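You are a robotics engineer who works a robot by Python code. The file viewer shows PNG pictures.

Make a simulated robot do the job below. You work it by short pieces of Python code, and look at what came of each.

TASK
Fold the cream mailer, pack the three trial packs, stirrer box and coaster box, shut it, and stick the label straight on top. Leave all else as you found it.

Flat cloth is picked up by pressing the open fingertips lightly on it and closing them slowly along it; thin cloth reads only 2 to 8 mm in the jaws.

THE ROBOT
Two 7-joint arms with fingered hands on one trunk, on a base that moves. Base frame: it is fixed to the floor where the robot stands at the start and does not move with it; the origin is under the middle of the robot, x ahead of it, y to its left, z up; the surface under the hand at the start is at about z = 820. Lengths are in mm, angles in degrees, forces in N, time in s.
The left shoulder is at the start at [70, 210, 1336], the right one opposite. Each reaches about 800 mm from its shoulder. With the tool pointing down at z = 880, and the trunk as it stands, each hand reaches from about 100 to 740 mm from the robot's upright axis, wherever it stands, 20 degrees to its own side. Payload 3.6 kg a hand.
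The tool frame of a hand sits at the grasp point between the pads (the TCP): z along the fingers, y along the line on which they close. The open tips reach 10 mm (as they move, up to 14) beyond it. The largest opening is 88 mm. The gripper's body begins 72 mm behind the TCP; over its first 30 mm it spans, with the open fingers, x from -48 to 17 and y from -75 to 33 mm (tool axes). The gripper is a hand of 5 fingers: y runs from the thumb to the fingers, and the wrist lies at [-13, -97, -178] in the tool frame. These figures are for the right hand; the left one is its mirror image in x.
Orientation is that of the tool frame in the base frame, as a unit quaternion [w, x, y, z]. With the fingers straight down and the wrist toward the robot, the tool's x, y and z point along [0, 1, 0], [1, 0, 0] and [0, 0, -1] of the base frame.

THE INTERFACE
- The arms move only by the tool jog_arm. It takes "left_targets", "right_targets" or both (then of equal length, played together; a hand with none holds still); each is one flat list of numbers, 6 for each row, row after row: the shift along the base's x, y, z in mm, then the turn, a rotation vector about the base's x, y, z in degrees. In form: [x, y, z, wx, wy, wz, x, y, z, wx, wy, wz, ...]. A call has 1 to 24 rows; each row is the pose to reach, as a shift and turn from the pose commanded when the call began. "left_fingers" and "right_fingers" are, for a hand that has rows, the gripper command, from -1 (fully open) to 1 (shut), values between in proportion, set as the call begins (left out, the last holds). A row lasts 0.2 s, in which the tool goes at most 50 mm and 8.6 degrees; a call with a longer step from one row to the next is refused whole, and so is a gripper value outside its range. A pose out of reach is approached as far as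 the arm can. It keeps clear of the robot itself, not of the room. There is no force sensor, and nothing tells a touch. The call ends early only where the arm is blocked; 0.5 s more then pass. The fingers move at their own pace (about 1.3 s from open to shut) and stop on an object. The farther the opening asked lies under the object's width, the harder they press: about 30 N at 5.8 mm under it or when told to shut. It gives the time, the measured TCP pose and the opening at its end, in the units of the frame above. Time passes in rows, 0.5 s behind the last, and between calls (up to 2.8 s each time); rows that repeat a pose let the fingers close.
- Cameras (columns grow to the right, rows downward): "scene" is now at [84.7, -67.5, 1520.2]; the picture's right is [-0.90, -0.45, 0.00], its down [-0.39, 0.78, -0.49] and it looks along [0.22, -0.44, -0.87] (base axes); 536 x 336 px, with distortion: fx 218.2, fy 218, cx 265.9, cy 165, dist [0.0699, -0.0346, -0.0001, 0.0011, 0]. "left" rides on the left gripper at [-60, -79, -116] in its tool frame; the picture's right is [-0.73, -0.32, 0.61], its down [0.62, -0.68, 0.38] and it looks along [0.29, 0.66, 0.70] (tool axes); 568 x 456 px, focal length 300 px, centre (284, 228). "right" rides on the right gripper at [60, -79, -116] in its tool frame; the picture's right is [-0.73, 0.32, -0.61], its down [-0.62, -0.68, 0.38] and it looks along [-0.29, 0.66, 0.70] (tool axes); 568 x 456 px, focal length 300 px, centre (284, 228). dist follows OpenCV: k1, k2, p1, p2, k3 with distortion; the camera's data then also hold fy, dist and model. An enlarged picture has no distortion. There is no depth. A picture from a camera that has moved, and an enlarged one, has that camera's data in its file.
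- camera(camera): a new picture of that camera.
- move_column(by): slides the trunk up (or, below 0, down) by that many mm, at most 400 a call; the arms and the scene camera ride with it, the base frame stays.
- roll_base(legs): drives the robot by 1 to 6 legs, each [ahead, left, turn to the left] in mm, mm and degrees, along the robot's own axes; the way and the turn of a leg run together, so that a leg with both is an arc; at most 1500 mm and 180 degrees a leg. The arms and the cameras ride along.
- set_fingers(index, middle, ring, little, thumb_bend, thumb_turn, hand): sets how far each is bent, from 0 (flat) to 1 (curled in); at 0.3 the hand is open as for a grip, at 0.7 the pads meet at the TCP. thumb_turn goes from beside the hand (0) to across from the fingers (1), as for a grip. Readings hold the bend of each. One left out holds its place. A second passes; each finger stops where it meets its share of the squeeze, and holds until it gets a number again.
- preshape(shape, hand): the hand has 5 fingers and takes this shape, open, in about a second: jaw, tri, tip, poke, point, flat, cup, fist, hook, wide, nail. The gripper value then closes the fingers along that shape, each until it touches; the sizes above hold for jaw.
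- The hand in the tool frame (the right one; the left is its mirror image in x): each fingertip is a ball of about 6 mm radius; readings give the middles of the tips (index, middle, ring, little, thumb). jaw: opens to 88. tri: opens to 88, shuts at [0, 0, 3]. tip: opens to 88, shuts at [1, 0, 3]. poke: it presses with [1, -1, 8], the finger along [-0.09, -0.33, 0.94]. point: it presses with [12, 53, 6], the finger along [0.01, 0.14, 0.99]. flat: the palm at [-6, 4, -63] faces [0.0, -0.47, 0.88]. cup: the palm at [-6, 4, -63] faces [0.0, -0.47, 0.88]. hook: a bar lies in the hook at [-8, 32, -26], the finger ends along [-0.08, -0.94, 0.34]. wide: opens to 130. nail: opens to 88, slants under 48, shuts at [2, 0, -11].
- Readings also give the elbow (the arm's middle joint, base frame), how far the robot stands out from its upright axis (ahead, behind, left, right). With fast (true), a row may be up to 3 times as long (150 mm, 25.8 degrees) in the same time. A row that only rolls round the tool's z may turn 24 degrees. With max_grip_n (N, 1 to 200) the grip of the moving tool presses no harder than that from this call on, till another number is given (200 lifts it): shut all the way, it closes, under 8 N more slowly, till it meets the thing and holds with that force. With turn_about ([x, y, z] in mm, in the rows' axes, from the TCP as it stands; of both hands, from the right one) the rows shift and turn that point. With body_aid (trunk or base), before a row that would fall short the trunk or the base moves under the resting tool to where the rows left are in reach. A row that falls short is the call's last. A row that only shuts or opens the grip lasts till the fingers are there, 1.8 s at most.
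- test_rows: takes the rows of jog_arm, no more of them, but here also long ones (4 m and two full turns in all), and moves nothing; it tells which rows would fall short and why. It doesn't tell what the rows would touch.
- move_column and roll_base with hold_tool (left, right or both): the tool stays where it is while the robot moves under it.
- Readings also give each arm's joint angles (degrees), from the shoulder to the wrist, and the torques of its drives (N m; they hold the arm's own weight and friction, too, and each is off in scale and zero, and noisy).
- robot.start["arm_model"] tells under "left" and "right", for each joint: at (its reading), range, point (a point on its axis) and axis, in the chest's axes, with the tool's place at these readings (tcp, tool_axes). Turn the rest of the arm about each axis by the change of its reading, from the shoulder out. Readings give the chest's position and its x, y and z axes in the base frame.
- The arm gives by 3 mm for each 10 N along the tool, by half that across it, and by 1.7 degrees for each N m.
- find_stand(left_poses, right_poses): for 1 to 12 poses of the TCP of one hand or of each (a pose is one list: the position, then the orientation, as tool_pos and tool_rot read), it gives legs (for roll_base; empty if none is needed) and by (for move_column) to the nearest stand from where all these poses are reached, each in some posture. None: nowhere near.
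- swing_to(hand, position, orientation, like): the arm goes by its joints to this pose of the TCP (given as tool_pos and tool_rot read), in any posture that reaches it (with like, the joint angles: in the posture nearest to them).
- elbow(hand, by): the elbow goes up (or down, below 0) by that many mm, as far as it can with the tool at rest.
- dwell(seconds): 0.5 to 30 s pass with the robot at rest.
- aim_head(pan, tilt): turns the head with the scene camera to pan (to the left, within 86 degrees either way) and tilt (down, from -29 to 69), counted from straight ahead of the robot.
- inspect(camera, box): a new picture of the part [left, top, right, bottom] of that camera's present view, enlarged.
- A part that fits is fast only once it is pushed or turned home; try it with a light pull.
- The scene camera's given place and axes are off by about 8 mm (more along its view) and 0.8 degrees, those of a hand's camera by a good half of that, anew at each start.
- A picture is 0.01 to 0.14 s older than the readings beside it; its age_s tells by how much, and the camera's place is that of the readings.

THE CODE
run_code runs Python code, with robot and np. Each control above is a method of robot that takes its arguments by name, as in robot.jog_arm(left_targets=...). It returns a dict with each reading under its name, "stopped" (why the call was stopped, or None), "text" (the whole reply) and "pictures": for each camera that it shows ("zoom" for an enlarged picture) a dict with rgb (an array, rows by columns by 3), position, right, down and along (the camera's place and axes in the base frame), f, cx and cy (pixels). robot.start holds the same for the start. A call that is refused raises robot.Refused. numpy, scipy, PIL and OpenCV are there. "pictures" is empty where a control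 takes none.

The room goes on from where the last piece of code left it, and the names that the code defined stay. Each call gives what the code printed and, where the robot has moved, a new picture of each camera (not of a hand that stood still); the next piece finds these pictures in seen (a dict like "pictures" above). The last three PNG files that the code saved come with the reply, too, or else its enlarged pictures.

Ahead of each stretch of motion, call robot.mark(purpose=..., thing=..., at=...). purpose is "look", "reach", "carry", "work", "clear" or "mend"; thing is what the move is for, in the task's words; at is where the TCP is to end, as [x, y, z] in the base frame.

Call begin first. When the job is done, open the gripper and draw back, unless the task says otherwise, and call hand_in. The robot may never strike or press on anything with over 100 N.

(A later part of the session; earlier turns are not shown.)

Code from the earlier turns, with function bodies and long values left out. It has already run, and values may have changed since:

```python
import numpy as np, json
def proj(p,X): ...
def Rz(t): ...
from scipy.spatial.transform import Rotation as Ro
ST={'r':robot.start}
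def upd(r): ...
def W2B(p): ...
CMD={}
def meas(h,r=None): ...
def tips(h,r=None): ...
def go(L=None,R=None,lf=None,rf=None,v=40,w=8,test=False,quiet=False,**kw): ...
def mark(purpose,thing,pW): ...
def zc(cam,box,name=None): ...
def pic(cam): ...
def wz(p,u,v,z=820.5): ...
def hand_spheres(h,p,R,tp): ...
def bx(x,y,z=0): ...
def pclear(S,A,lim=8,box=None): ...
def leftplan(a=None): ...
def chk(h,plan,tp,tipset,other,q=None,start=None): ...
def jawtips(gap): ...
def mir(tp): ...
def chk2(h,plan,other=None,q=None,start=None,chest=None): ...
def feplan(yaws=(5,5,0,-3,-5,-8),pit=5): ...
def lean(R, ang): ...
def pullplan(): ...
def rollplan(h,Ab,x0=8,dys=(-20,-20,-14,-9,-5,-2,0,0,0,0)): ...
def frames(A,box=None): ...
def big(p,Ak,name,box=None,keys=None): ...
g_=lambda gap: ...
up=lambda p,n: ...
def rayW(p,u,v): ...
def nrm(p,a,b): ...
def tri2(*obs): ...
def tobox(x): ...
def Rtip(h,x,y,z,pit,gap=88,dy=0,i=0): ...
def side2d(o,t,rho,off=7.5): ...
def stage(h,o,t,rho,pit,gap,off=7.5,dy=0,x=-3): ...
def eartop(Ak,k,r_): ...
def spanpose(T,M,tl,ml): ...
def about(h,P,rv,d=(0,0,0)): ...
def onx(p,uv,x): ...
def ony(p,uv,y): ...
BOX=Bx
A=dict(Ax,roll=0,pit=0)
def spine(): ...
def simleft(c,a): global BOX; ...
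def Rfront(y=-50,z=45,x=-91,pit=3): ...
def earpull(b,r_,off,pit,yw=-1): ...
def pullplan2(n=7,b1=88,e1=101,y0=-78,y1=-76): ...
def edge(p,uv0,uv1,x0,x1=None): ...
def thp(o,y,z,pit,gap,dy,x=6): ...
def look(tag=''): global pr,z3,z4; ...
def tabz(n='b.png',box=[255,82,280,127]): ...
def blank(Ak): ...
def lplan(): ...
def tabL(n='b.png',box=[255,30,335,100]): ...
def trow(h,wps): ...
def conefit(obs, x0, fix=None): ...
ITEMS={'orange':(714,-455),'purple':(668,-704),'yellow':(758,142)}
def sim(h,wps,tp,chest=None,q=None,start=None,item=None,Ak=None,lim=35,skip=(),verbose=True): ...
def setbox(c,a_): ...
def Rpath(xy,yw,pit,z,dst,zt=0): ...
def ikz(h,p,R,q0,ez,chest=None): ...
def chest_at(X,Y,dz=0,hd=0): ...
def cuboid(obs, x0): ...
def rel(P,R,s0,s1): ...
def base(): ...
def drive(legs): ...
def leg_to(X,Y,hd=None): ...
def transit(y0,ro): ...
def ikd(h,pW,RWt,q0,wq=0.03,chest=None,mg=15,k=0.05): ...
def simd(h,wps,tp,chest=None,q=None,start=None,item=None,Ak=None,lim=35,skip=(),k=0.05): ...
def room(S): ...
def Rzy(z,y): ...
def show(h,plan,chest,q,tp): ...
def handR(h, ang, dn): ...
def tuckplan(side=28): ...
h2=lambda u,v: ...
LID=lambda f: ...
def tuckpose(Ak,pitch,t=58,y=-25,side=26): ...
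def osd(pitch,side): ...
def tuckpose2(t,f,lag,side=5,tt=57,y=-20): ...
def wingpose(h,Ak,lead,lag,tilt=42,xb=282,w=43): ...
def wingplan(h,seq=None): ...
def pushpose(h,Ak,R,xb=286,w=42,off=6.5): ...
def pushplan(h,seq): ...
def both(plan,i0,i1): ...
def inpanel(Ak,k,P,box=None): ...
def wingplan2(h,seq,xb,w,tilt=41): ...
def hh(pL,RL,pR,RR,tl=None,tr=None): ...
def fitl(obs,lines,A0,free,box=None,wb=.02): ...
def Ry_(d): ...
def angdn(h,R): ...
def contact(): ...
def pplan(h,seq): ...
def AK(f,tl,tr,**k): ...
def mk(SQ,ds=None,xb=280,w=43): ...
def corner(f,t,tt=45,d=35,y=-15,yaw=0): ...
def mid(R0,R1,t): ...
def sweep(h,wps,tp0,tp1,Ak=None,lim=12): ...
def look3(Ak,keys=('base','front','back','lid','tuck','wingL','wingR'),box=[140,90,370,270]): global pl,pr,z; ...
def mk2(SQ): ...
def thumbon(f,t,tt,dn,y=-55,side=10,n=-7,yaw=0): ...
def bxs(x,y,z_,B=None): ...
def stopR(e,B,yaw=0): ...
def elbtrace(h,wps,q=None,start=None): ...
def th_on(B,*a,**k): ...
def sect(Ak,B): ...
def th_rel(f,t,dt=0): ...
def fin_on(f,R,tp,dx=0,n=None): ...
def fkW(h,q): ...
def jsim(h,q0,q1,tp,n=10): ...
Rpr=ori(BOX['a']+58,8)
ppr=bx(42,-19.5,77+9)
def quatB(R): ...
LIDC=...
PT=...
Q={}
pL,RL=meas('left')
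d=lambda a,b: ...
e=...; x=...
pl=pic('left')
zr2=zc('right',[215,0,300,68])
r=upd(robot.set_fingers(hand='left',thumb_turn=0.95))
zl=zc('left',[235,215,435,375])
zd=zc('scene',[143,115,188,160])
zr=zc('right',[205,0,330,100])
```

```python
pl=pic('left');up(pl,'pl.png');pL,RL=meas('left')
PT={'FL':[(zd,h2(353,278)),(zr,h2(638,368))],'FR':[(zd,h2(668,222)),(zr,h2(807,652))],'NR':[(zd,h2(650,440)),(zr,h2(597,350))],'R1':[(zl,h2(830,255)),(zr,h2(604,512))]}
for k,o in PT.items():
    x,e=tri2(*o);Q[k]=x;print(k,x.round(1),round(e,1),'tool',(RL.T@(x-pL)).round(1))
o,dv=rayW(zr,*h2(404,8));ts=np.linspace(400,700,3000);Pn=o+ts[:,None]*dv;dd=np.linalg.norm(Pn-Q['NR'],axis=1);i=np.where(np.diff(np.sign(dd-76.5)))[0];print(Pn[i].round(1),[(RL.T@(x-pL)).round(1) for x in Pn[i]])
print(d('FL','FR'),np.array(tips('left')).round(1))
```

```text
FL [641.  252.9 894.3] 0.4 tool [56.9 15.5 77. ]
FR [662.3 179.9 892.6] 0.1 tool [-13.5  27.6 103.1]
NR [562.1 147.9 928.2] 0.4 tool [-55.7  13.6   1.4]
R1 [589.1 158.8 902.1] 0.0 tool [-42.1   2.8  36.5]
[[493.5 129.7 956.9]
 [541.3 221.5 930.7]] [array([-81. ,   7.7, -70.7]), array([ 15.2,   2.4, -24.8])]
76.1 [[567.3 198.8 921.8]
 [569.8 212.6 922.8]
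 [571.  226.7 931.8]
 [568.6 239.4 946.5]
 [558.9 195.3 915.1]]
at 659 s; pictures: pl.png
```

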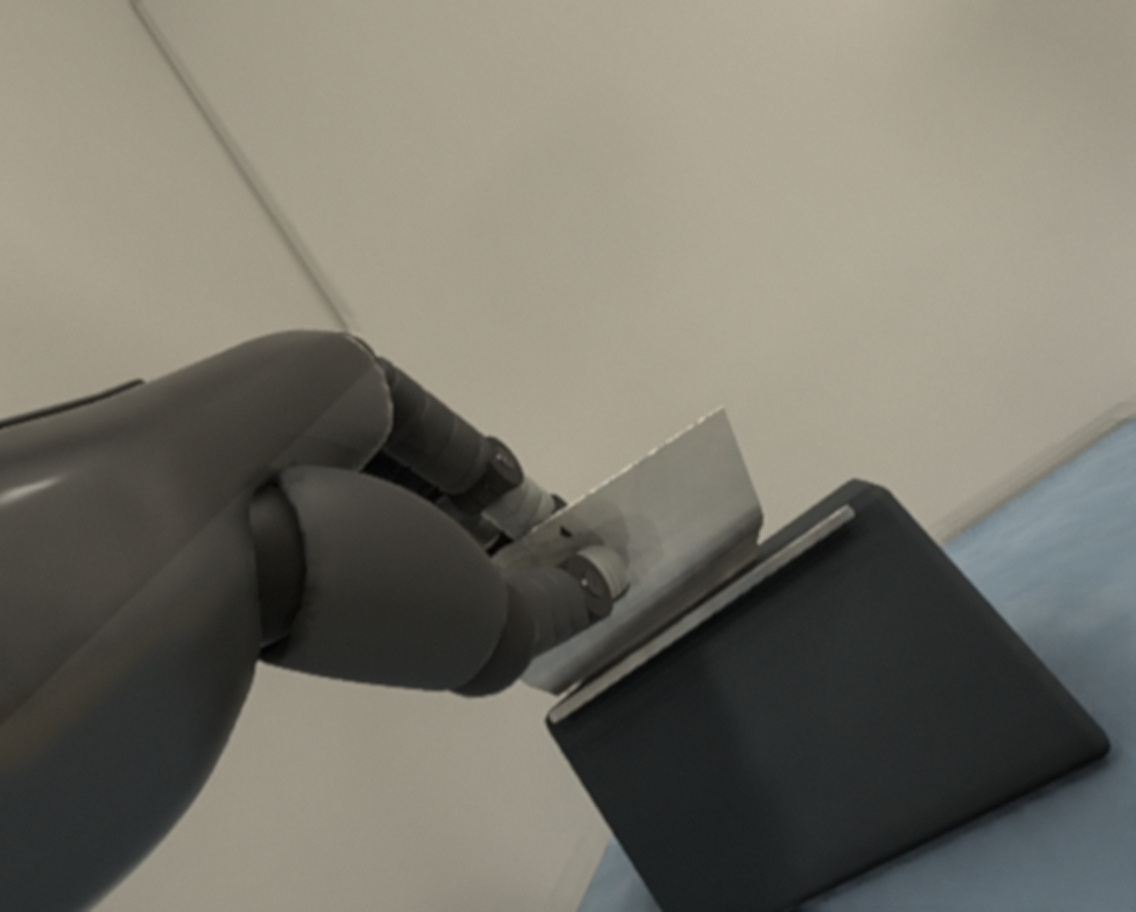

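```python
pL0,RL0=CMD['left'];Q0={k:RL.T@(Q[k]-pL) for k in ('FL','FR','NR','R1')};print(pL.round(1))
mark('carry','label',pL0+[0,0,78])
go(L=[(pL0+[8,0,40],RL0,12),(pL0+[5,0,78],RL0,16)])
zd=zc('scene',[125,105,195,170]);up(zd,'z.png');pl=pic('left');up(pl,'pl.png');zr=zc('right',[205,0,365,128]);up(zr,'b.png')
print(ST['r']['left_fingertips'])
```

```text
[560.3 204.2 916.9]
t 661.4 stopped None
left W [565.6 202.7 996.7] off [-0.1  0.7  0.5] [0.  0.2 0.1] w 0.0 fingers q [  5  27   2  78 -17  19  44] elb [  84.  188. 1046.]
right W [ 379.6 -260.4  977.7] off [ 0.5 -2.2 -1.6] [0.  0.  0.1] w 4.0 fingers q [ 29  54 -57 126  42 -48  15] elb [ 150. -603. 1147.]
[[-4.6, 7.9, 4.3], [9.4, 9.2, 4.8], [23.5, 17.0, 0.3], [35.9, 28.2, -9.9], [-8.5, -0.7, 0.3]]
at 661 s; pictures: scene, left, z.png, pl.png, b.png
```

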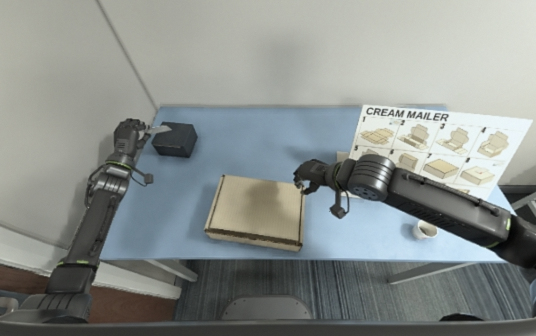

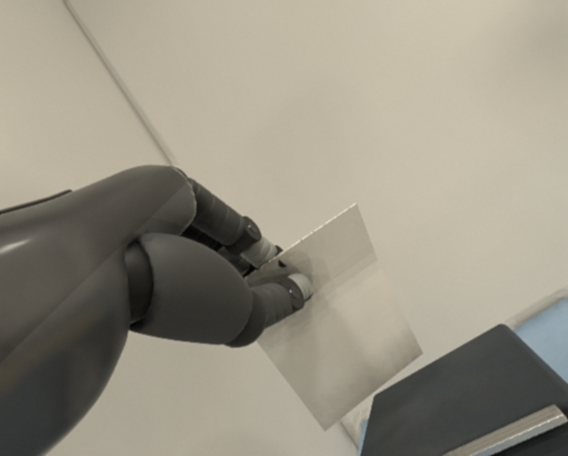

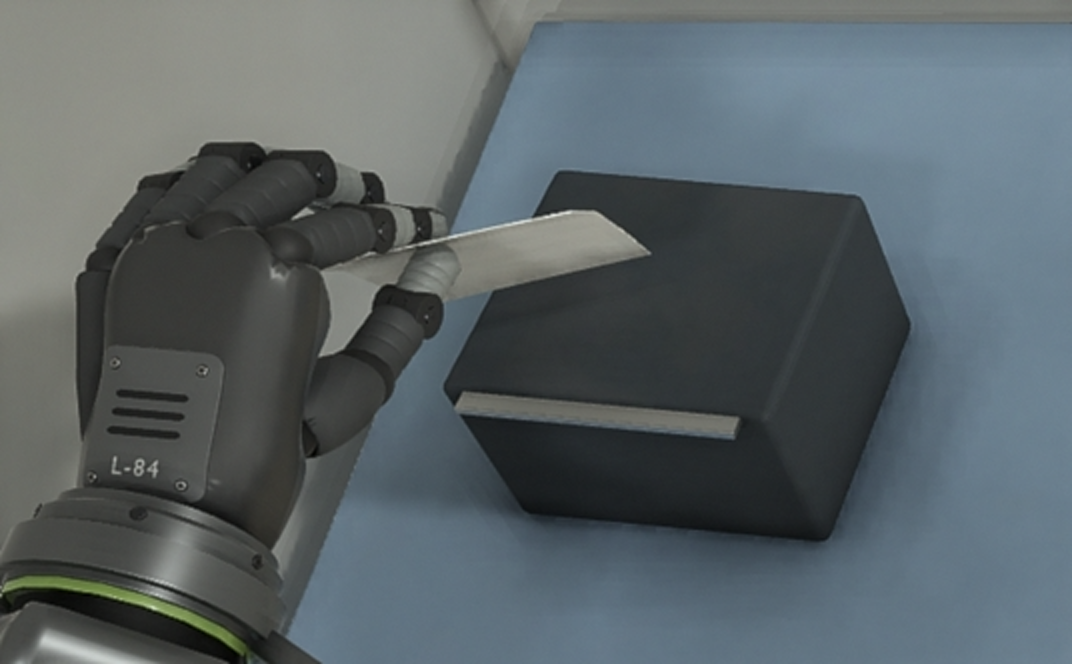

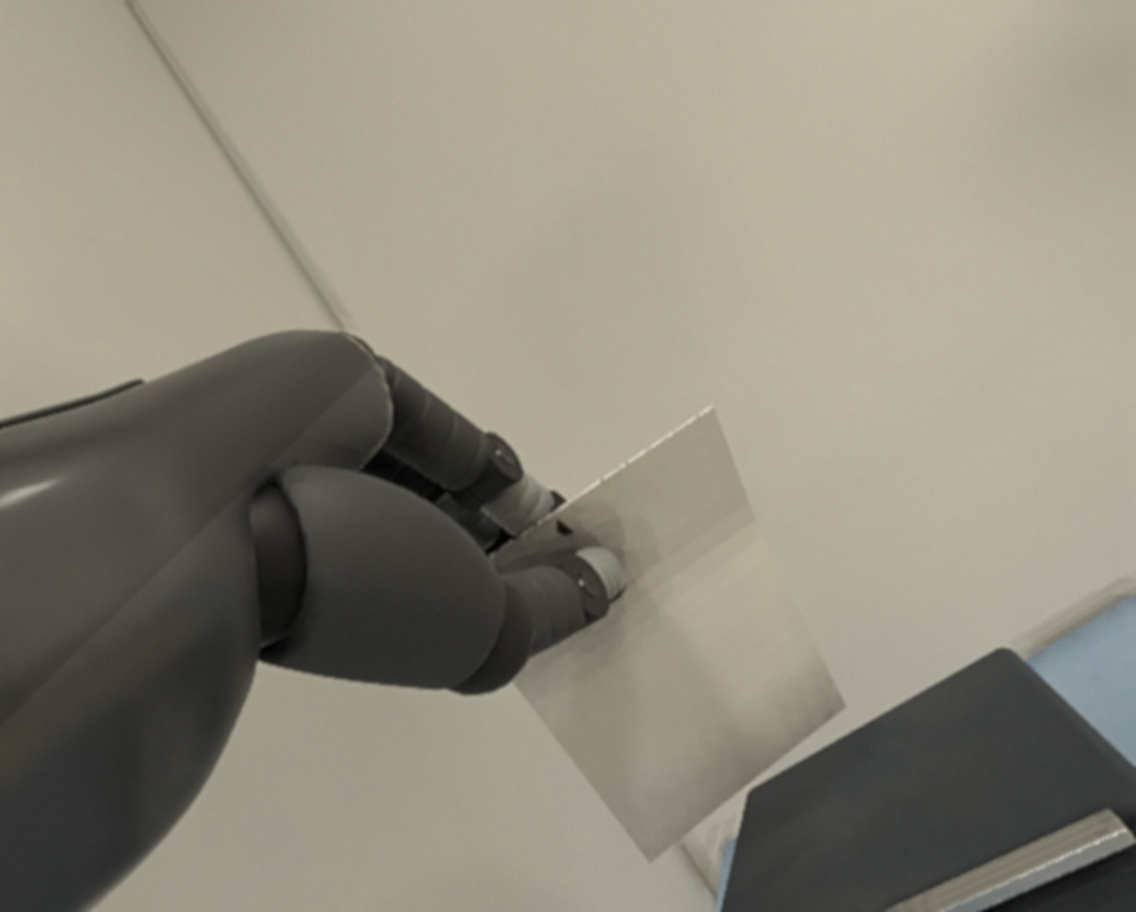

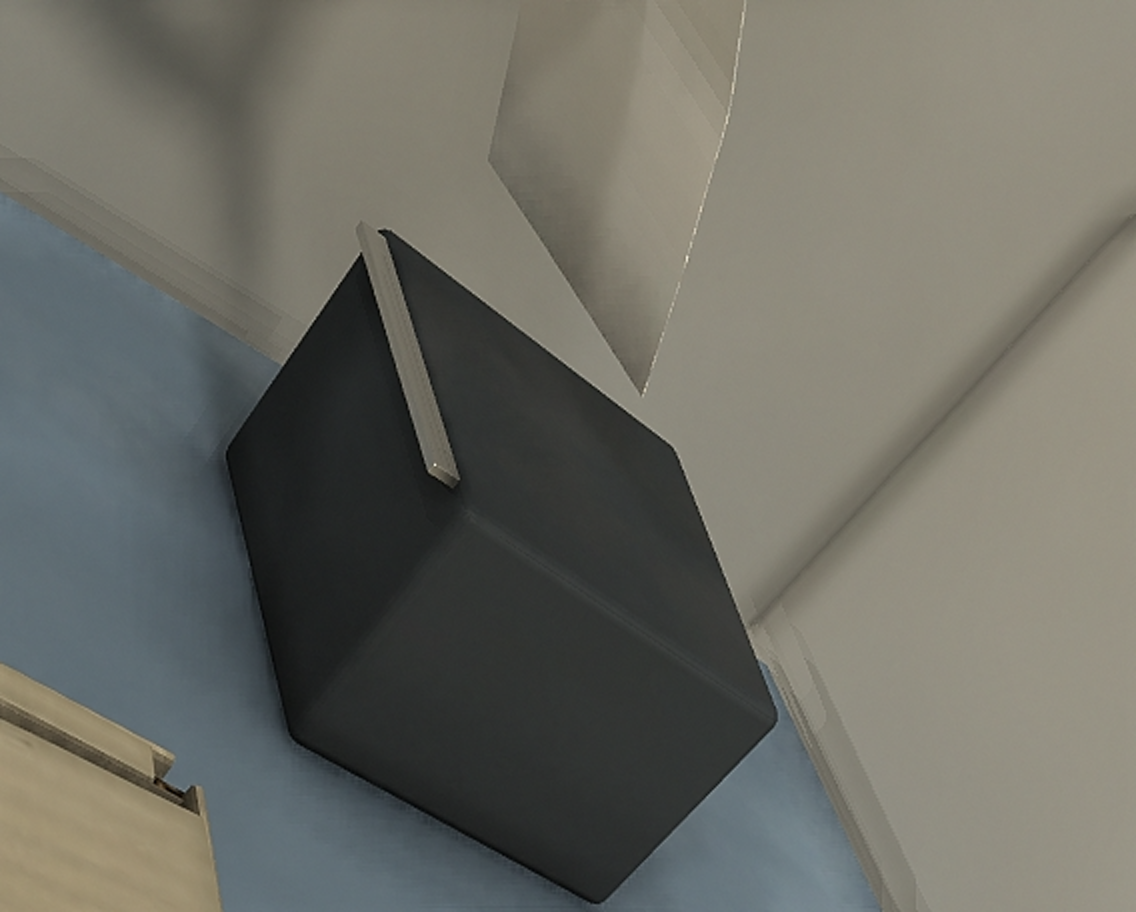

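```python
pL,RL=meas('left')
PT={'FL':[(pl,h2(651,861)),(zr,h2(489,160))],'FR':[(zd,h2(650,253)),(zr,h2(642,396)),(pl,h2(845,706))],'NR':[(zd,h2(573,211)),(pl,h2(713,406))],'R1':[(zd,h2(598,212)),(pl,h2(755,518))]}
QT={}
for k,o in PT.items():
    x,e=tri2(*o);Q[k]=x;QT[k]=RL.T@(x-pL);print(k,x.round(1),round(e,1),'tool',QT[k].round(1))
sl=lambda a,b:(np.degrees(np.arctan2(*(Q[b]-Q[a])[[1,0]])).round(1),np.degrees(np.arcsin((Q[b]-Q[a])[2]/d(a,b))).round(1),d(a,b))
print(sl('FR','FL'),sl('NR','R1'),sl('R1','FR'))
```

```text
FL [612.1 245.3 920.4] 0.1 tool [ 47.3 -47.5  72.9]
FR [638.4 174.8 919.6] 0.4 tool [-20.  -32.3 102.9]
NR [ 571.9  149.8 1008.9] 0.4 tool [-51.9  16.4   4.7]
R1 [597.3 159.  982.2] 0.2 tool [-40.    4.4  38.7]
(np.float64(110.4), np.float64(0.6), np.float64(75.3)) (np.float64(19.9), np.float64(-44.6), np.float64(38.0)) (np.float64(21.0), np.float64(-55.0), np.float64(76.5))
at 661 s; pictures: none, as the robot has not moved
```

```python
BOX['a']=-7.9;lc=LIDC.mean(0);print(tobox(lc).round(1));BOX['c']=BOX['c']+(Rz(np.radians(BOX['a']))@[0,tobox(lc)[1],0])[:2]
lidz=lambda x:79.0+(x-91.2)*(79.0-74.2)/169.8
XF=3.5+57.2;YC=-19.5
def place_pose(QT,RL,pitchup=0,dz=0):
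    # turn the hand so that the far edge is level and square to the box, and put its middle on the target
    e=RL@(QT['FL']-QT['FR']);e/=np.linalg.norm(e);t=Rz(np.radians(BOX['a']))@np.array([0,1.,0])
    R=Rz(np.arctan2(t[1],t[0])-np.arctan2(e[1],e[0]))@RL;e=R@(QT['FL']-QT['FR']);e/=np.linalg.norm(e)
    R=Ry_(-pitchup)@Ro.from_rotvec(np.cross(e,t)).as_matrix()@R
    return bx(XF,YC,lidz(XF)+0.5+dz)-R@(QT['FL']+QT['FR'])/2,R
tpl=np.array(ST['r']['left_fingertips']);item=np.array([[*QT[k],1] for k in QT])
for pu in (0,10):
    pT_,RT_=place_pose(QT,RL,pu,22);print(pu,pT_.round(),tobox(pT_).round())
    WL=[(np.array([500,95,1012.]),mid(RL,RT_,.25)),(np.array([410,-50,1015.]),mid(RL,RT_,.7)),(pT_,RT_)]
    print(elbtrace('left',WL)[::3].tolist())
    q=simd('left',WL,tpl,skip=tuple(ITEMS),lim=45,item=item)
    pF=bx(-30,YC+14,lidz(-30)+21);show('left',[(A,pF,RT_)],None,q,tpl)
    print(hh(pT_,RT_,*meas('right'),tpl,ST['r']['right_fingertips']),hh(pF,RT_,ppr,Rpr,tpl,ST['r']['right_fingertips']))
    go(L=WL+[(pF,RT_)],v=30,test=True)
```

```text
[ 6.3  0.3 76.6]
0 [ 357. -144.  999.] [  2.  -5. 177.]
[[69, 186, 1042, 61, 35, 0], [34, 178, 1036, 80, 42, 0], [4, 169, 1033, 89, 51, 0], [-22, 158, 1032, 100, 61, 0], [-43, 146, 1032, 112, 75, 0], [-55, 129, 1031, 129, 93, 0]]
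0 [ 500.   95. 1012.] [ -9  24  -2 101 -19  11  43] e0 elb [  14.  172. 1033.] {'a:handle': 35, 'i:disp': 26, 'i:label': 23}
1 [ 410.  -50. 1015.] [-20  20 -14 116 -24   9  38] e0 elb [ -43.  146. 1032.] {'i:box': 34}
2 [ 357. -144.  999.] [-22  15 -25 116 -29  11  33] e0 elb [ -60.  117. 1029.] {'i:box': 22}
[ 325. -140.  919.] [-27   9 -20 101 -27  29  25] e0 wr [165. -15. 917.] elb [ -84.   87. 1032.] {} {'front': (10, 'thenar'), 'lid': (8, 'th_p')}
(79, 'ix_t', 'ix_p') (38, 'ix_t', 'th_p')
18 rows: every row is in reach
left fingertips at the last pose, as now bent (base frame): [[261.0, -249.0, 924.0], [273.0, -240.0, 925.0], [283.0, -233.0, 934.0], [292.0, -222.0, 948.0], [253.0, -244.0, 918.0]]
10 [ 344. -142.  988.] [-10.  -5. 166.]
[[69, 184, 1041, 61, 37, 0], [35, 171, 1033, 87, 48, 0], [4, 155, 1028, 103, 64, 0], [-24, 137, 1025, 121, 82, 0], [-47, 119, 1026, 139, 102, 0], [-67, 97, 1028, 161, 127, 0]]
0 [ 500.   95. 1012.] [ -9  21  -1 100 -20  15  41] e0 elb [  15.  161. 1029.] {'a:handle': 37, 'i:disp': 27, 'i:label': 24}
1 [ 410.  -50. 1015.] [-20  14 -11 112 -25  20  34] e0 elb [ -47.  119. 1026.] {'i:box': 44}
2 [ 344. -142.  988.] [-26   8 -20 108 -30  31  26] e0 elb [ -77.   83. 1029.] {'i:box': 22}
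[ 325. -140.  919.] [-25   5 -17  92 -28  44  19] e0 wr [168. -15. 886.] elb [ -76.   65. 1027.] {'table': 45} {'front': (0, 'thenar'), 'lid': (4, 'th_p'), 'tuck': (4, 'thenar')}
(86, 'ix_t', 'ix_p') (39, 'ix_t', 'th_p')
18 rows: every row is in reach
left fingertips at the last pose, as now bent (base frame): [[260.0, -249.0, 924.0], [271.0, -240.0, 927.0], [281.0, -231.0, 936.0], [287.0, -219.0, 951.0], [253.0, -244.0, 917.0]]
at 661 s; pictures: scene
```

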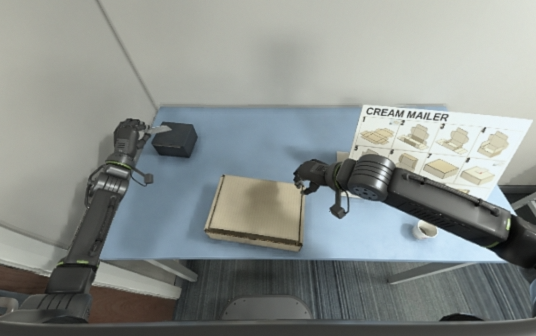

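```python
pT_,RT_=place_pose(QT,RL,0,22)
WL=[(np.array([500,95,1012.]),mid(RL,RT_,.25)),(np.array([410,-50,1015.]),mid(RL,RT_,.7)),(pT_+[8,18,5],RT_,24),(pT_,RT_,12)]
mark('carry','label',pT_)
go(L=WL,v=28,w=6)
z=zc('scene',[190,150,320,262]);pl=pic('left');pr=pic('right');up(z,'z.png');up(pl,'pl.png');up(pr,'pr.png')
```

```text
t 665.5 stopped None
left W [ 357.2 -146.   998.8] off [ 0.4 -2.5 -0.7] [ 0.2  0.1 -0.1] w 0.0 fingers q [-23  15 -25 116 -32  12  36] elb [ -63.  117. 1034.]
right W [ 379.6 -261.   977.7] off [ 0.4 -2.9 -1.6] [0.2 0.  0.1] w 4.0 fingers q [ 29  54 -57 126  42 -48  15] elb [ 150. -603. 1147.]
at 666 s; pictures: scene, left, z.png, pl.png, pr.png
```

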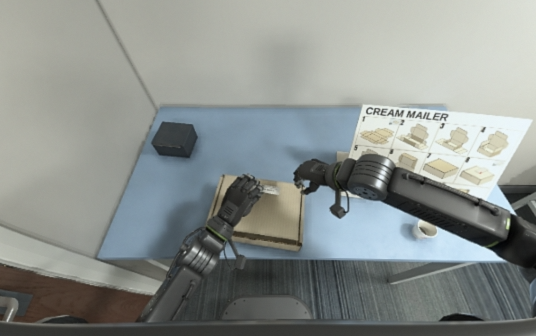

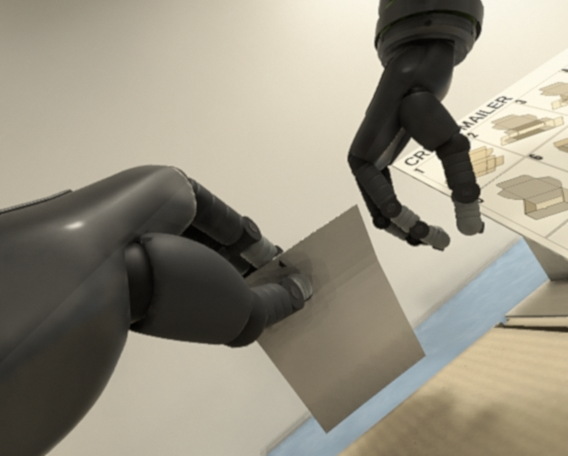

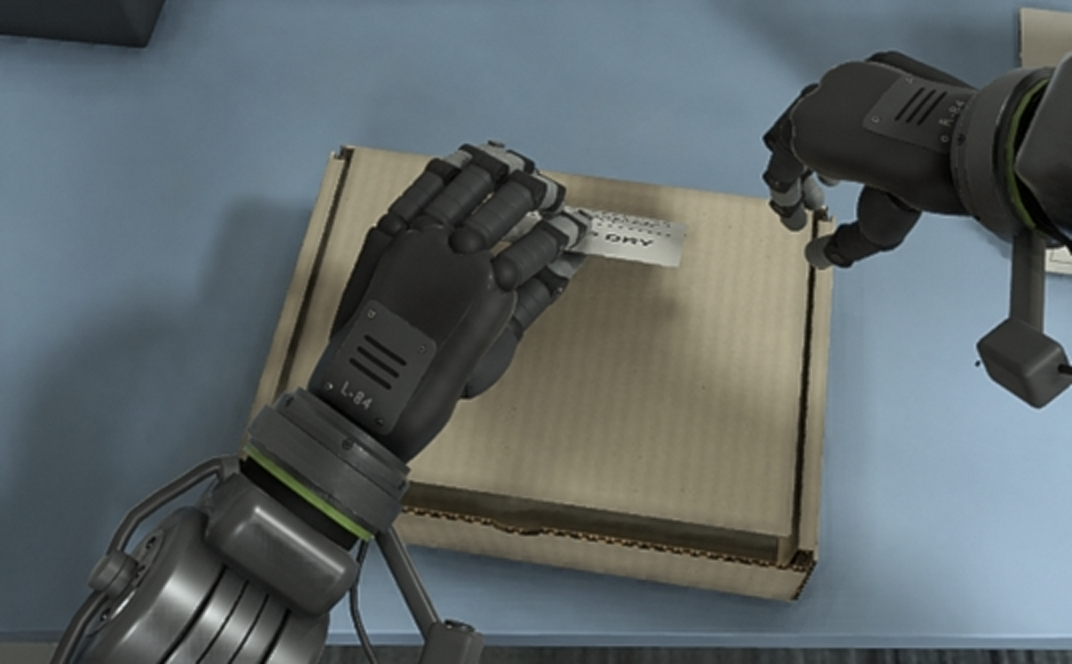

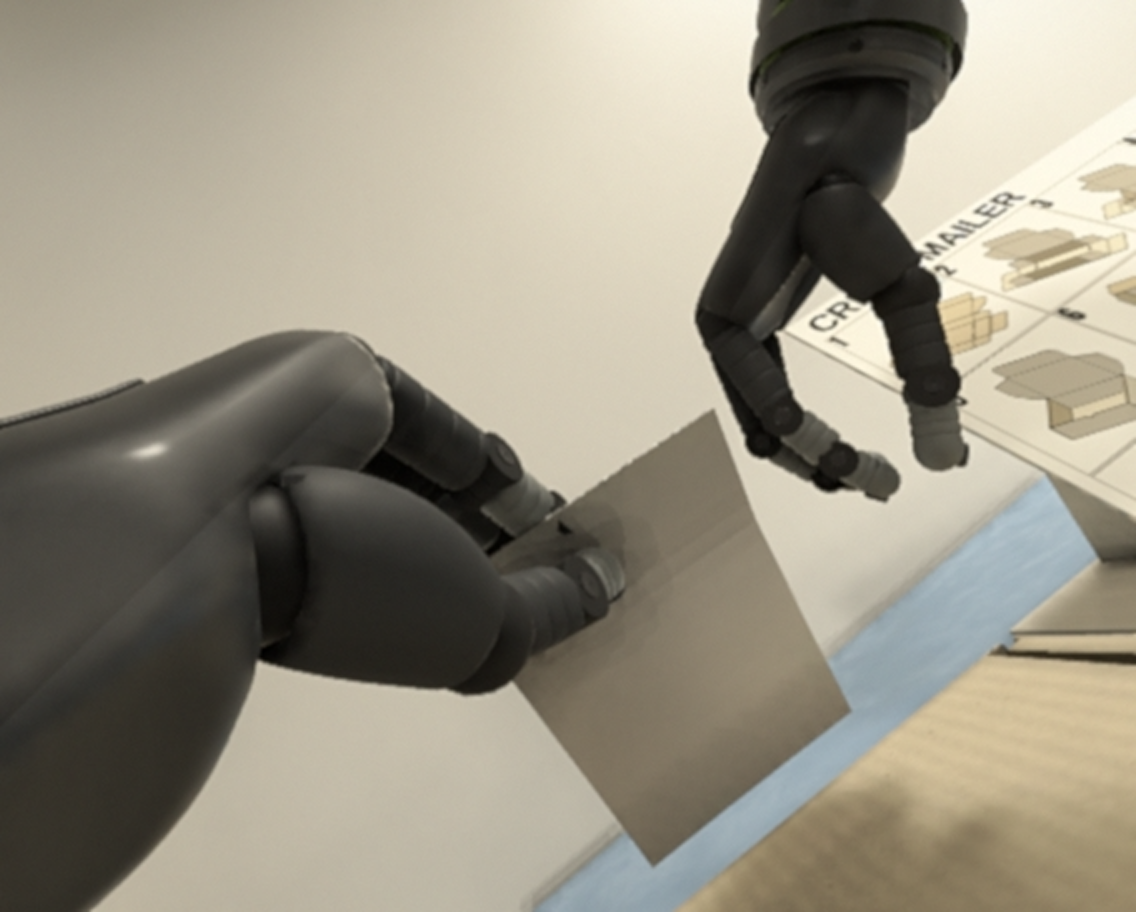

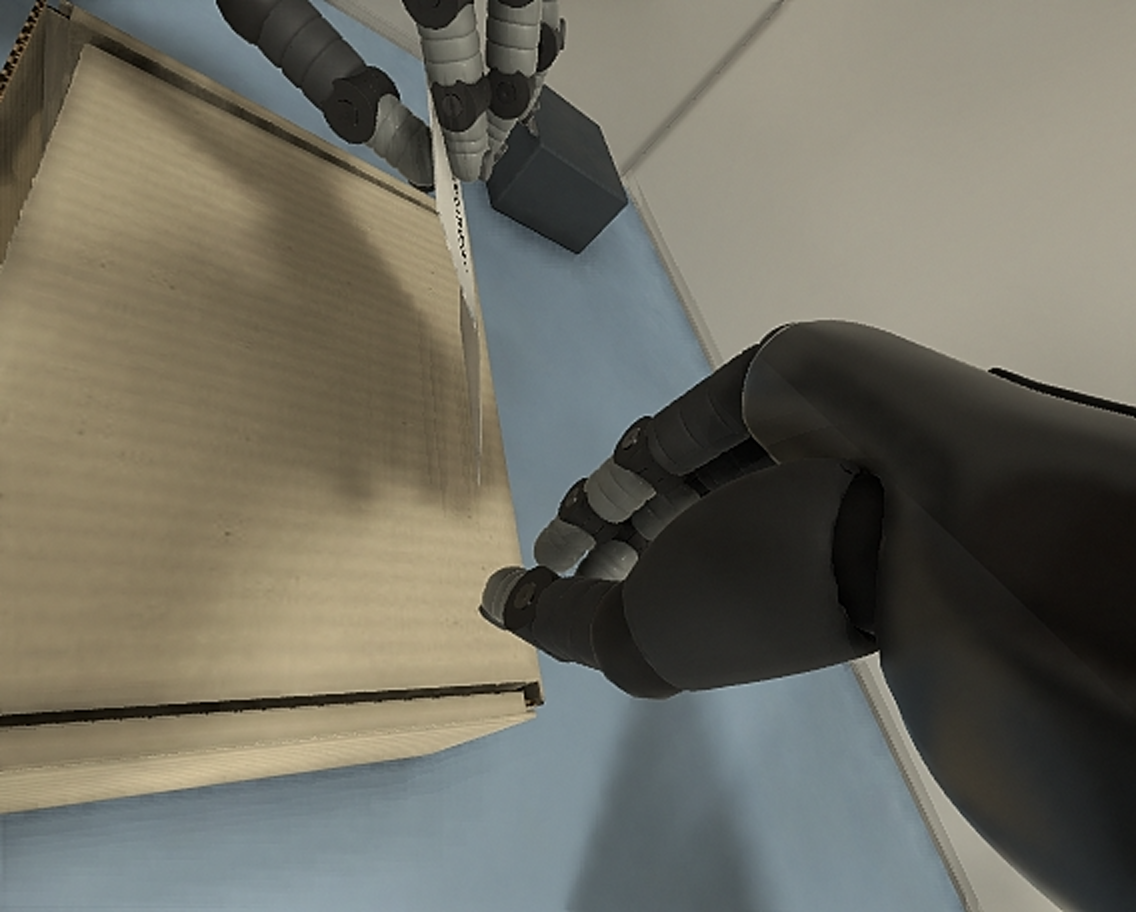

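```python
zr=zc('right',[170,90,320,270]);zs=zc('scene',[245,165,295,205]);up(zr,'a.png');up(zs,'b.png')
pL,RL=meas('left')
PT={'FL':[(pl,h2(654,866)),(pr,h2(459,287))],'FR':[(z,h2(673,221)),(pr,h2(479,487)),(pl,h2(850,711))],'NR':[(z,h2(678,267)),(pl,h2(714,409)),(pr,h2(438,208))],'R1':[(z,h2(686,227)),(pl,h2(756,520)),(pr,h2(476,322))]}
for k,o in PT.items():
    x,e=tri2(*o);Q[k]=x;print(k,tobox(x).round(1),round(e,1),'tool',(RL.T@(x-pL)).round(1),'was',QT[k].round(1),'pred box',tobox(pL+RL@QT[k]).round(1))
for nm,p_,uvs in (('L',pl,((680,910),(1000,650))),('R',pr,((468,240),(538,680))),('S',z,((360,149),(810,208)))):
    a_,b_=[tobox(wz(p_,*h2(*uv),901.3)) for uv in uvs];print(nm,'back edge',a_.round(1),b_.round(1),np.degrees(np.arctan2(b_[0]-a_[0],a_[1]-b_[1])).round(2))
```

```text
FL [ 48.8  19.4 110.1] 6.5 tool [ 44.8 -44.5  56.8] was [ 47.3 -47.5  72.9] pred box [61.4 15.8 99.9]
FR [ 60.3 -56.1  98.9] 4.0 tool [-17.5 -34.1 101.1] was [-20.  -32.3 102.9] pred box [ 61.3 -59.5  99.7]
NR [-10.9 -57.2 190.9] 1.3 tool [-51.1  17.1   2.2] was [-51.9  16.4   4.7] pred box [ -9.6 -58.8 189.2]
R1 [ 17.4 -57.2 166.1] 4.7 tool [-38.2   7.2  36.2] was [-40.    4.4  38.7] pred box [ 17.4 -59.3 162.5]
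L back edge [82.4 19.9 79. ] [  79.1 -119.8   79. ] -1.37
R back edge [ 89.5 112.1  79. ] [  89.1 -122.8   79. ] -0.1
S back edge [ 90.9 119.5  79. ] [  89.3 -121.6   79. ] -0.37
at 666 s; pictures: a.png, b.png
```

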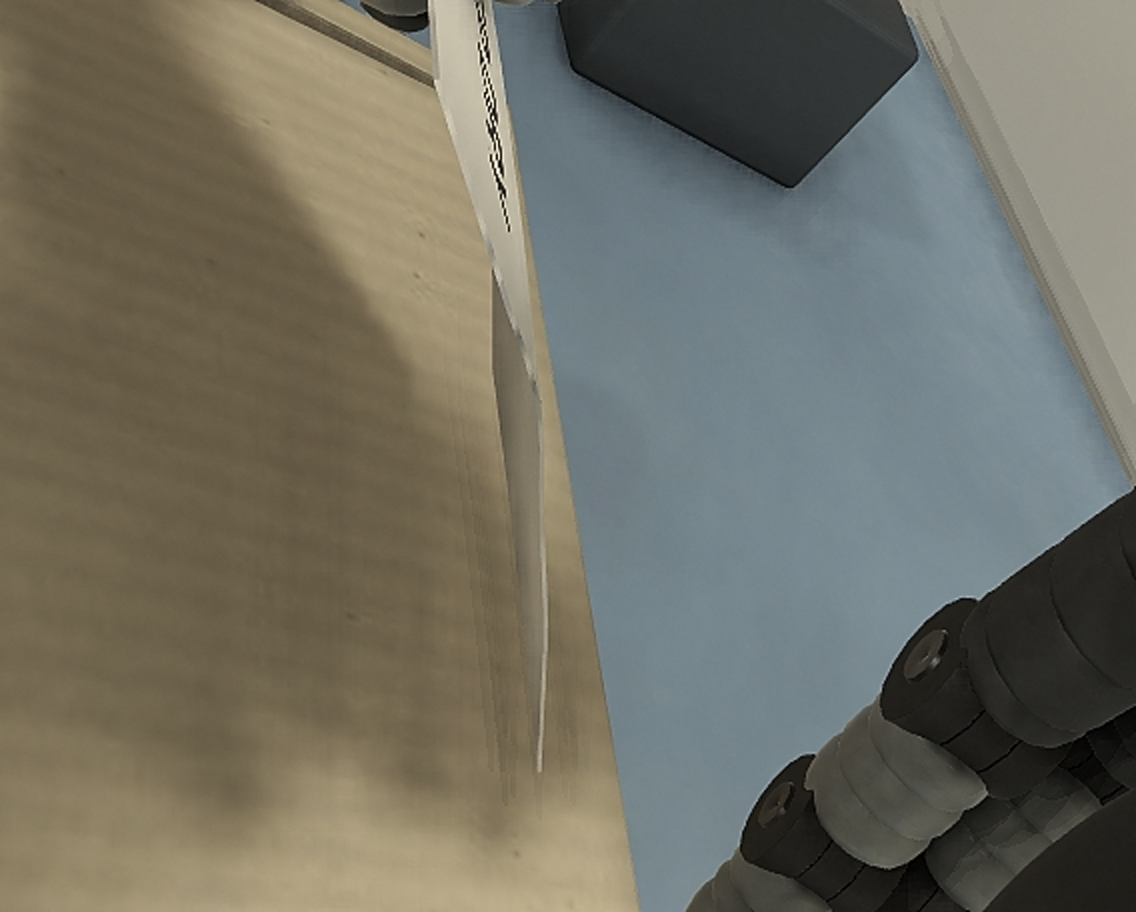

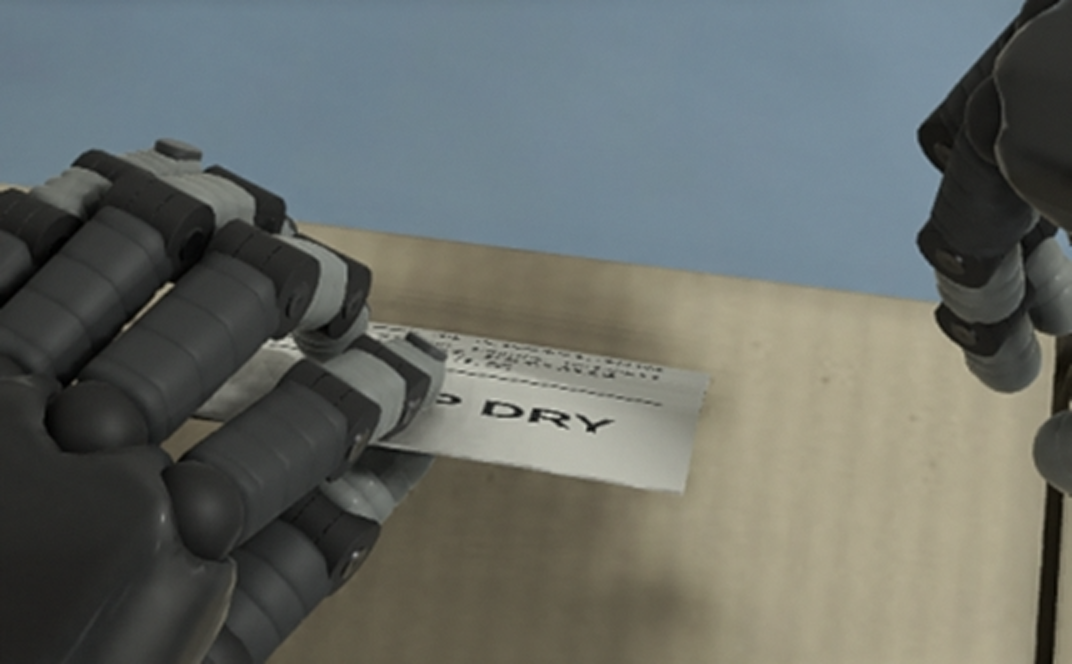

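```python
PT={'FL':[(pl,h2(654,866)),(zr,h2(493,368))],'FR':[(zr,h2(539,772)),(pl,h2(850,711))],'NR':[(zs,h2(684,491)),(pl,h2(714,409)),(zr,h2(434,82))],'R1':[(pl,h2(756,520)),(zr,h2(541,403))]}
for k,o in PT.items():
    x,e=tri2(*o);Q[k]=x;P=pL+RL@QT[k];print(k,tobox(x).round(1),round(e,1),'pred box',tobox(P).round(1),'pred px zr',(proj(zr,W2B(P))[0]*2).round(),'zs',(proj(zs,W2B(P))[0]*2).round(),'pl',(proj(pl,W2B(P))[0]*2).round())
a_,b_=[tobox(wz(zs,*h2(*uv),822.3+190.5)) for uv in ((380,447),(684,491))];print('near edge',a_,b_,np.degrees(np.arctan2(b_[0]-a_[0],a_[1]-b_[1])).round(2))
a_,b_=[tobox(wz(zs,*h2(*uv),901.3)) for uv in ((300,223),(930,301))];print('back edge',a_,b_,np.degrees(np.arctan2(b_[0]-a_[0],a_[1]-b_[1])).round(2))
```

```text
FL [ 59.   17.3 101.2] 0.3 pred box [61.4 15.8 99.9] pred px zr [501. 386.] zs [299. 312.] pl [659. 864.]
FR [ 58.7 -58.1 100. ] 0.3 pred box [ 61.3 -59.5  99.7] pred px zr [555. 782.] zs [711. 365.] pl [851. 709.]
NR [-10.6 -57.4 190.6] 1.1 pred box [ -9.6 -58.8 189.2] pred px zr [446. 124.] zs [687. 495.] pl [721. 409.]
R1 [ 16.2 -57.3 163.9] 0.3 pred box [ 17.4 -59.3 162.5] pred px zr [544. 433.] zs [701. 418.] pl [762. 521.]
near edge [ -9.00230267 -12.42257324 190.5       ] [ -9.70963097 -58.25476375 190.5       ] -0.88
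back edge [91.86984072 21.66526459 79.        ] [ 92.03636432 -98.85565587  79.        ] 0.08
at 666 s; pictures: none, as the robot has not moved
```

```python
pc,Rc=CMD['left'];Rb=Rz(np.radians(BOX['a']));Fm=(Q['FL']+Q['FR'])/2;dR=Rz(np.radians(0.5))
Rn=dR@Rc;p_t=Fm+dR@(pc-Fm)+Rb@[1.8,0.6,-22.3]
WL=[(p_t+[0,0,6],Rn,9),(p_t,Rn,6)]
for b in (45,35,25,15,8,3):
    b_=np.radians(b);b0=np.radians(55.5)
    WL.append((p_t+Rb@[-76*(np.cos(b_)-np.cos(b0)),0,76*(np.sin(b_)-np.sin(b0))-(1 if b<5 else 0)],Rn,7.5))
print([tobox(w[0]).round(1) for w in WL]);print(pclear(hand_spheres('left',WL[-1][0],Rn,tpl),A,15))
mark('carry','label',WL[-1][0])
go(L=WL)
z=zc('scene',[215,160,305,235]);pl=pic('left');pr=pic('right');up(z,'z.png');up(pl,'pl.png');up(pr,'pr.png')
```

```text
[array([  3.9,  -4.7, 160.9]), array([  3.9,  -4.7, 154.9]), array([ -6.8,  -4.7, 146. ]), array([-15.3,  -4.7, 135.8]), array([-22. ,  -4.7, 124.4]), array([-26.5,  -4.7, 111.9]), array([-28.4,  -4.7, 102.8]), array([-29. ,  -4.7,  95.2])]
{'front': (9, 'thenar'), 'lid': (6, 'th_p'), 'tuck': (11, 'th_p')}
t 668.9 stopped None
left W [ 324.7 -138.6  916.9] off [-1.2  0.5 -0.6] [ 0.1  0.2 -0.2] w 0.0 fingers q [-28   8 -19 101 -30  30  27] elb [ -86.   78. 1030.]
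right W [ 378.3 -259.7  978. ] off [-0.8 -1.5 -1.3] [0.2 0.  0.1] w 4.0 fingers q [ 29  54 -57 125  42 -48  15] elb [ 153. -606. 1150.]
at 669 s; pictures: scene, left, z.png, pl.png, pr.png
```

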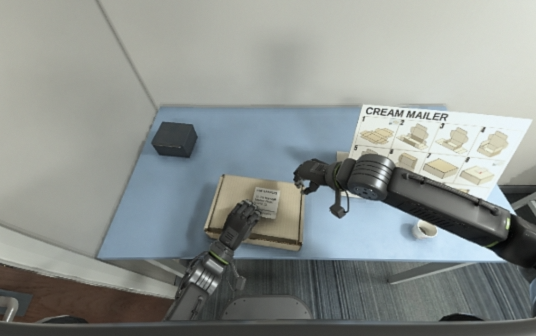

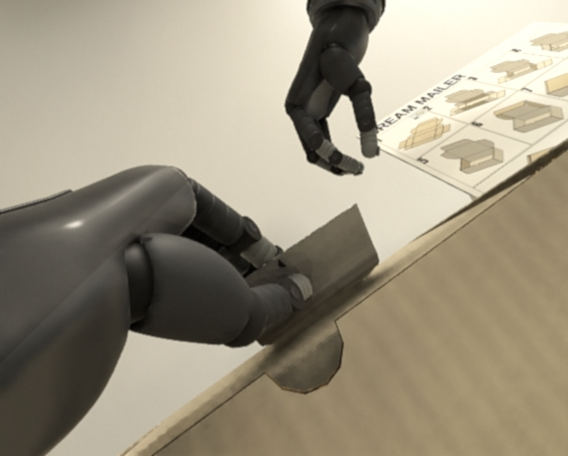

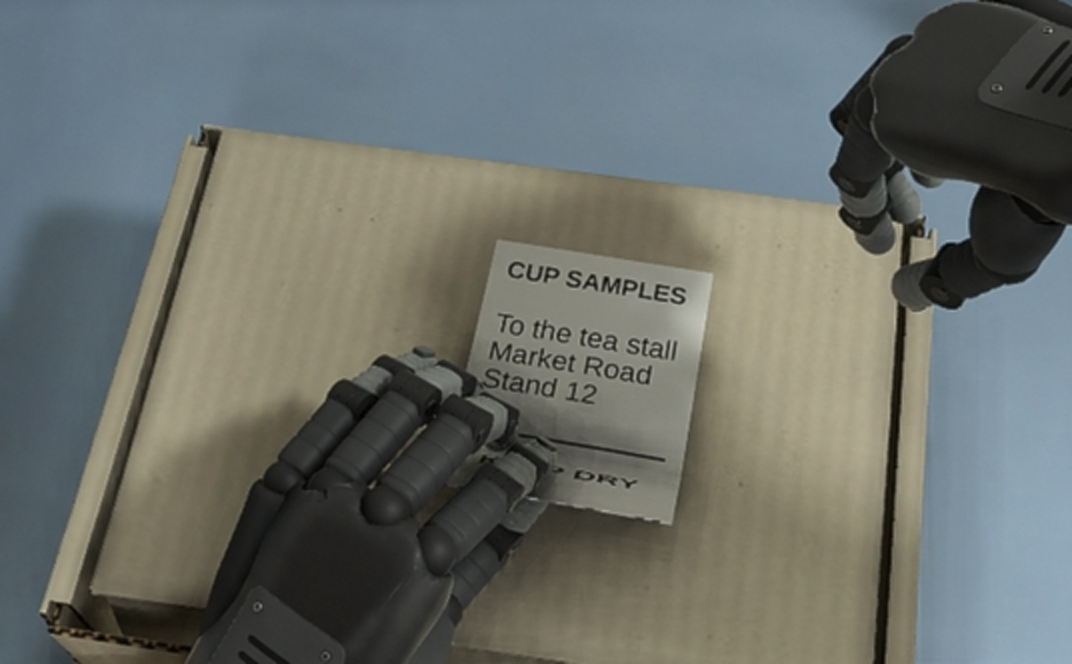

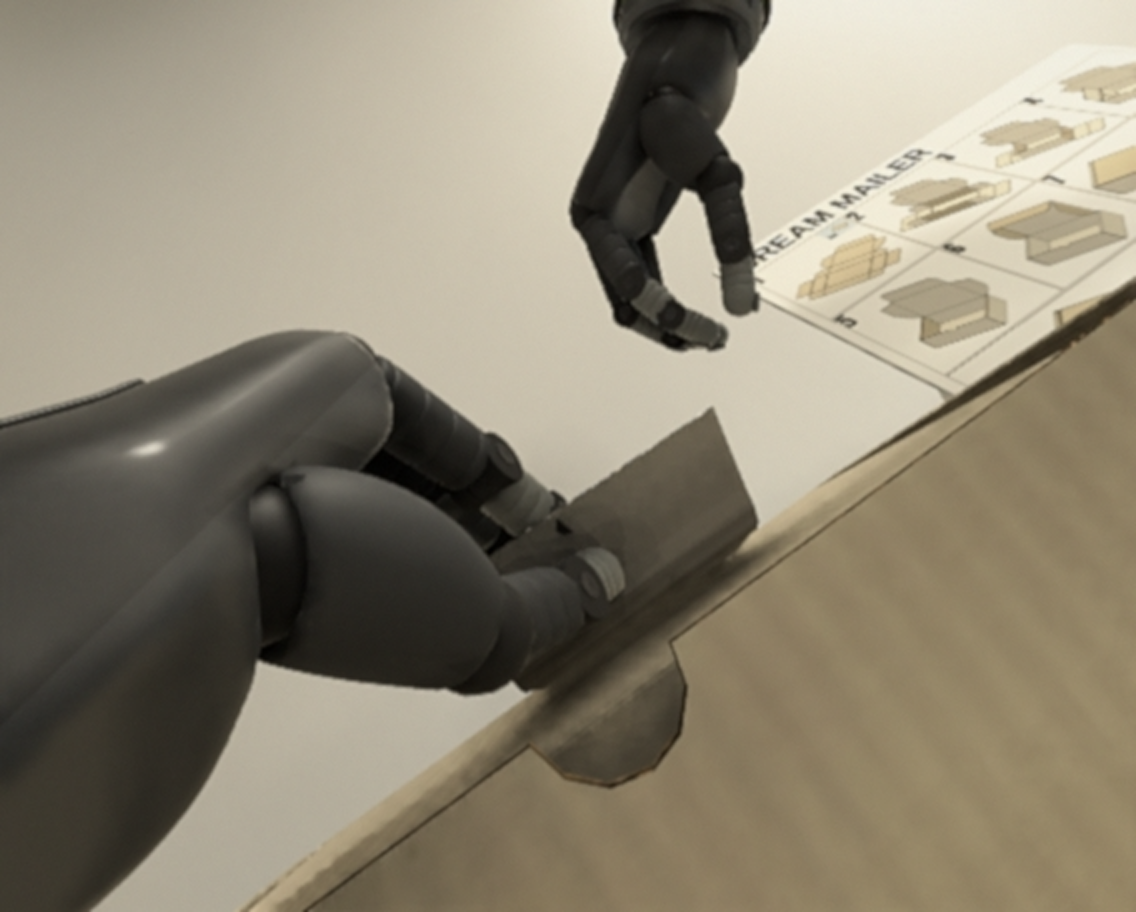

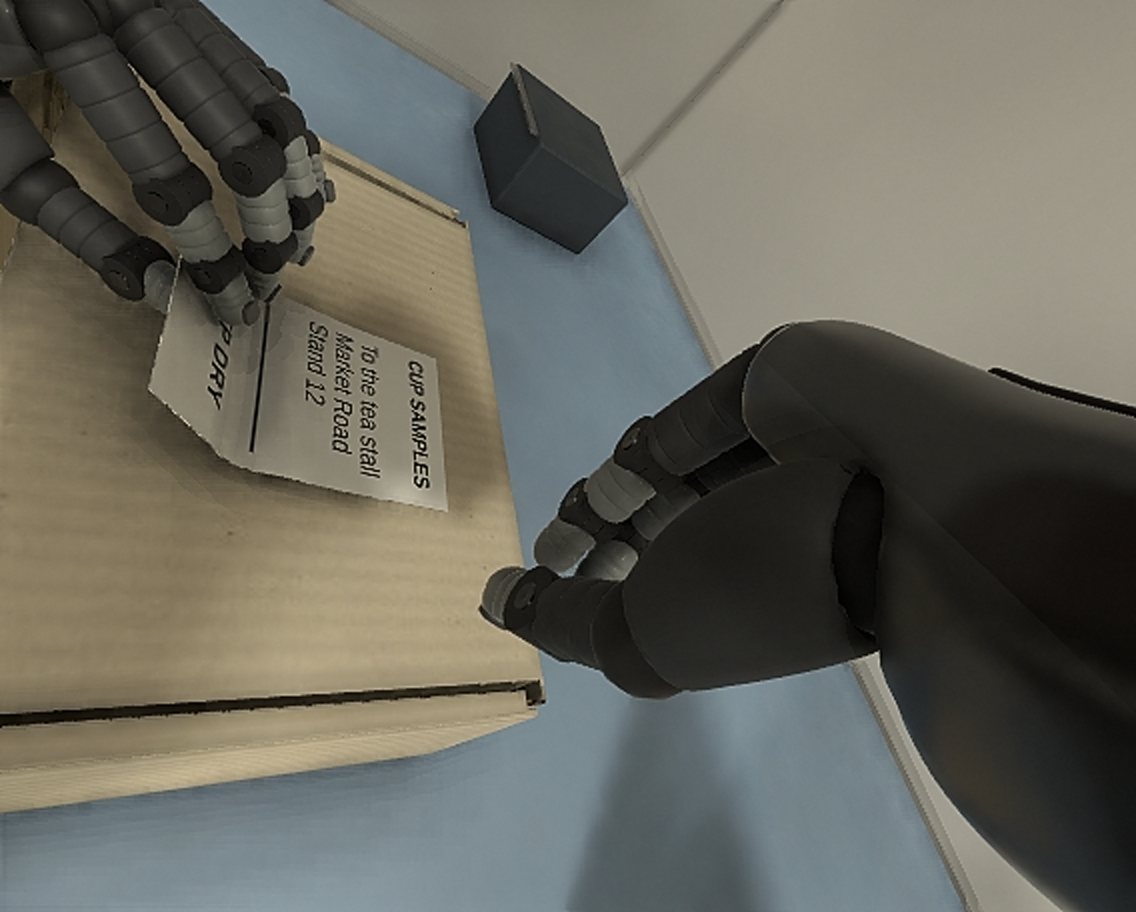

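```python
for nm,p_,uvs,be in (('S',z,((497,239),(713,273)),((222,128),(830,204))),('R',pr,((437,358),(447,511)),((468,240),(538,680)))):
    a_,b_=[tobox(wz(p_,*h2(*uv),900.8)) for uv in uvs];c_,d_=[tobox(wz(p_,*h2(*uv),901.3)) for uv in be]
    print(nm,a_.round(1),b_.round(1),'label',np.degrees(np.arctan2(b_[0]-a_[0],a_[1]-b_[1])).round(2),'lid',c_.round(1),d_.round(1),np.degrees(np.arctan2(d_[0]-c_[0],c_[1]-d_[1])).round(2))
for k,o in {'FL':[(z,h2(497,239)),(pr,h2(437,358))],'FR':[(z,h2(713,273)),(pr,h2(447,511))],'NR':[(z,h2(673,525)),(pr,h2(149,389)),(pl,h2(712,407))],'R1':[(pr,h2(224,459)),(pl,h2(757,524))]}.items():
    x,e=tri2(*o);print(k,tobox(x).round(1),round(e,1))
```

```text
S [62.  16.7 78.5] [ 59.6 -59.3  78.5] label -1.79 lid [ 92.3 123.   79. ] [ 92.3 -97.2  79. ] -0.01
R [61.3 17.4 78.5] [ 58.3 -59.1  78.5] label -2.25 lid [ 89.6 112.1  79. ] [  89.1 -123.    79. ] -0.12
FL [61.1 16.7 79.4] 0.4
FR [ 58.8 -59.2  78.7] 0.6
NR [-43.2 -55.8 108.6] 1.0
R1 [-19.5 -54.2  80.4] 0.3
at 669 s; pictures: none, as the robot has not moved
```

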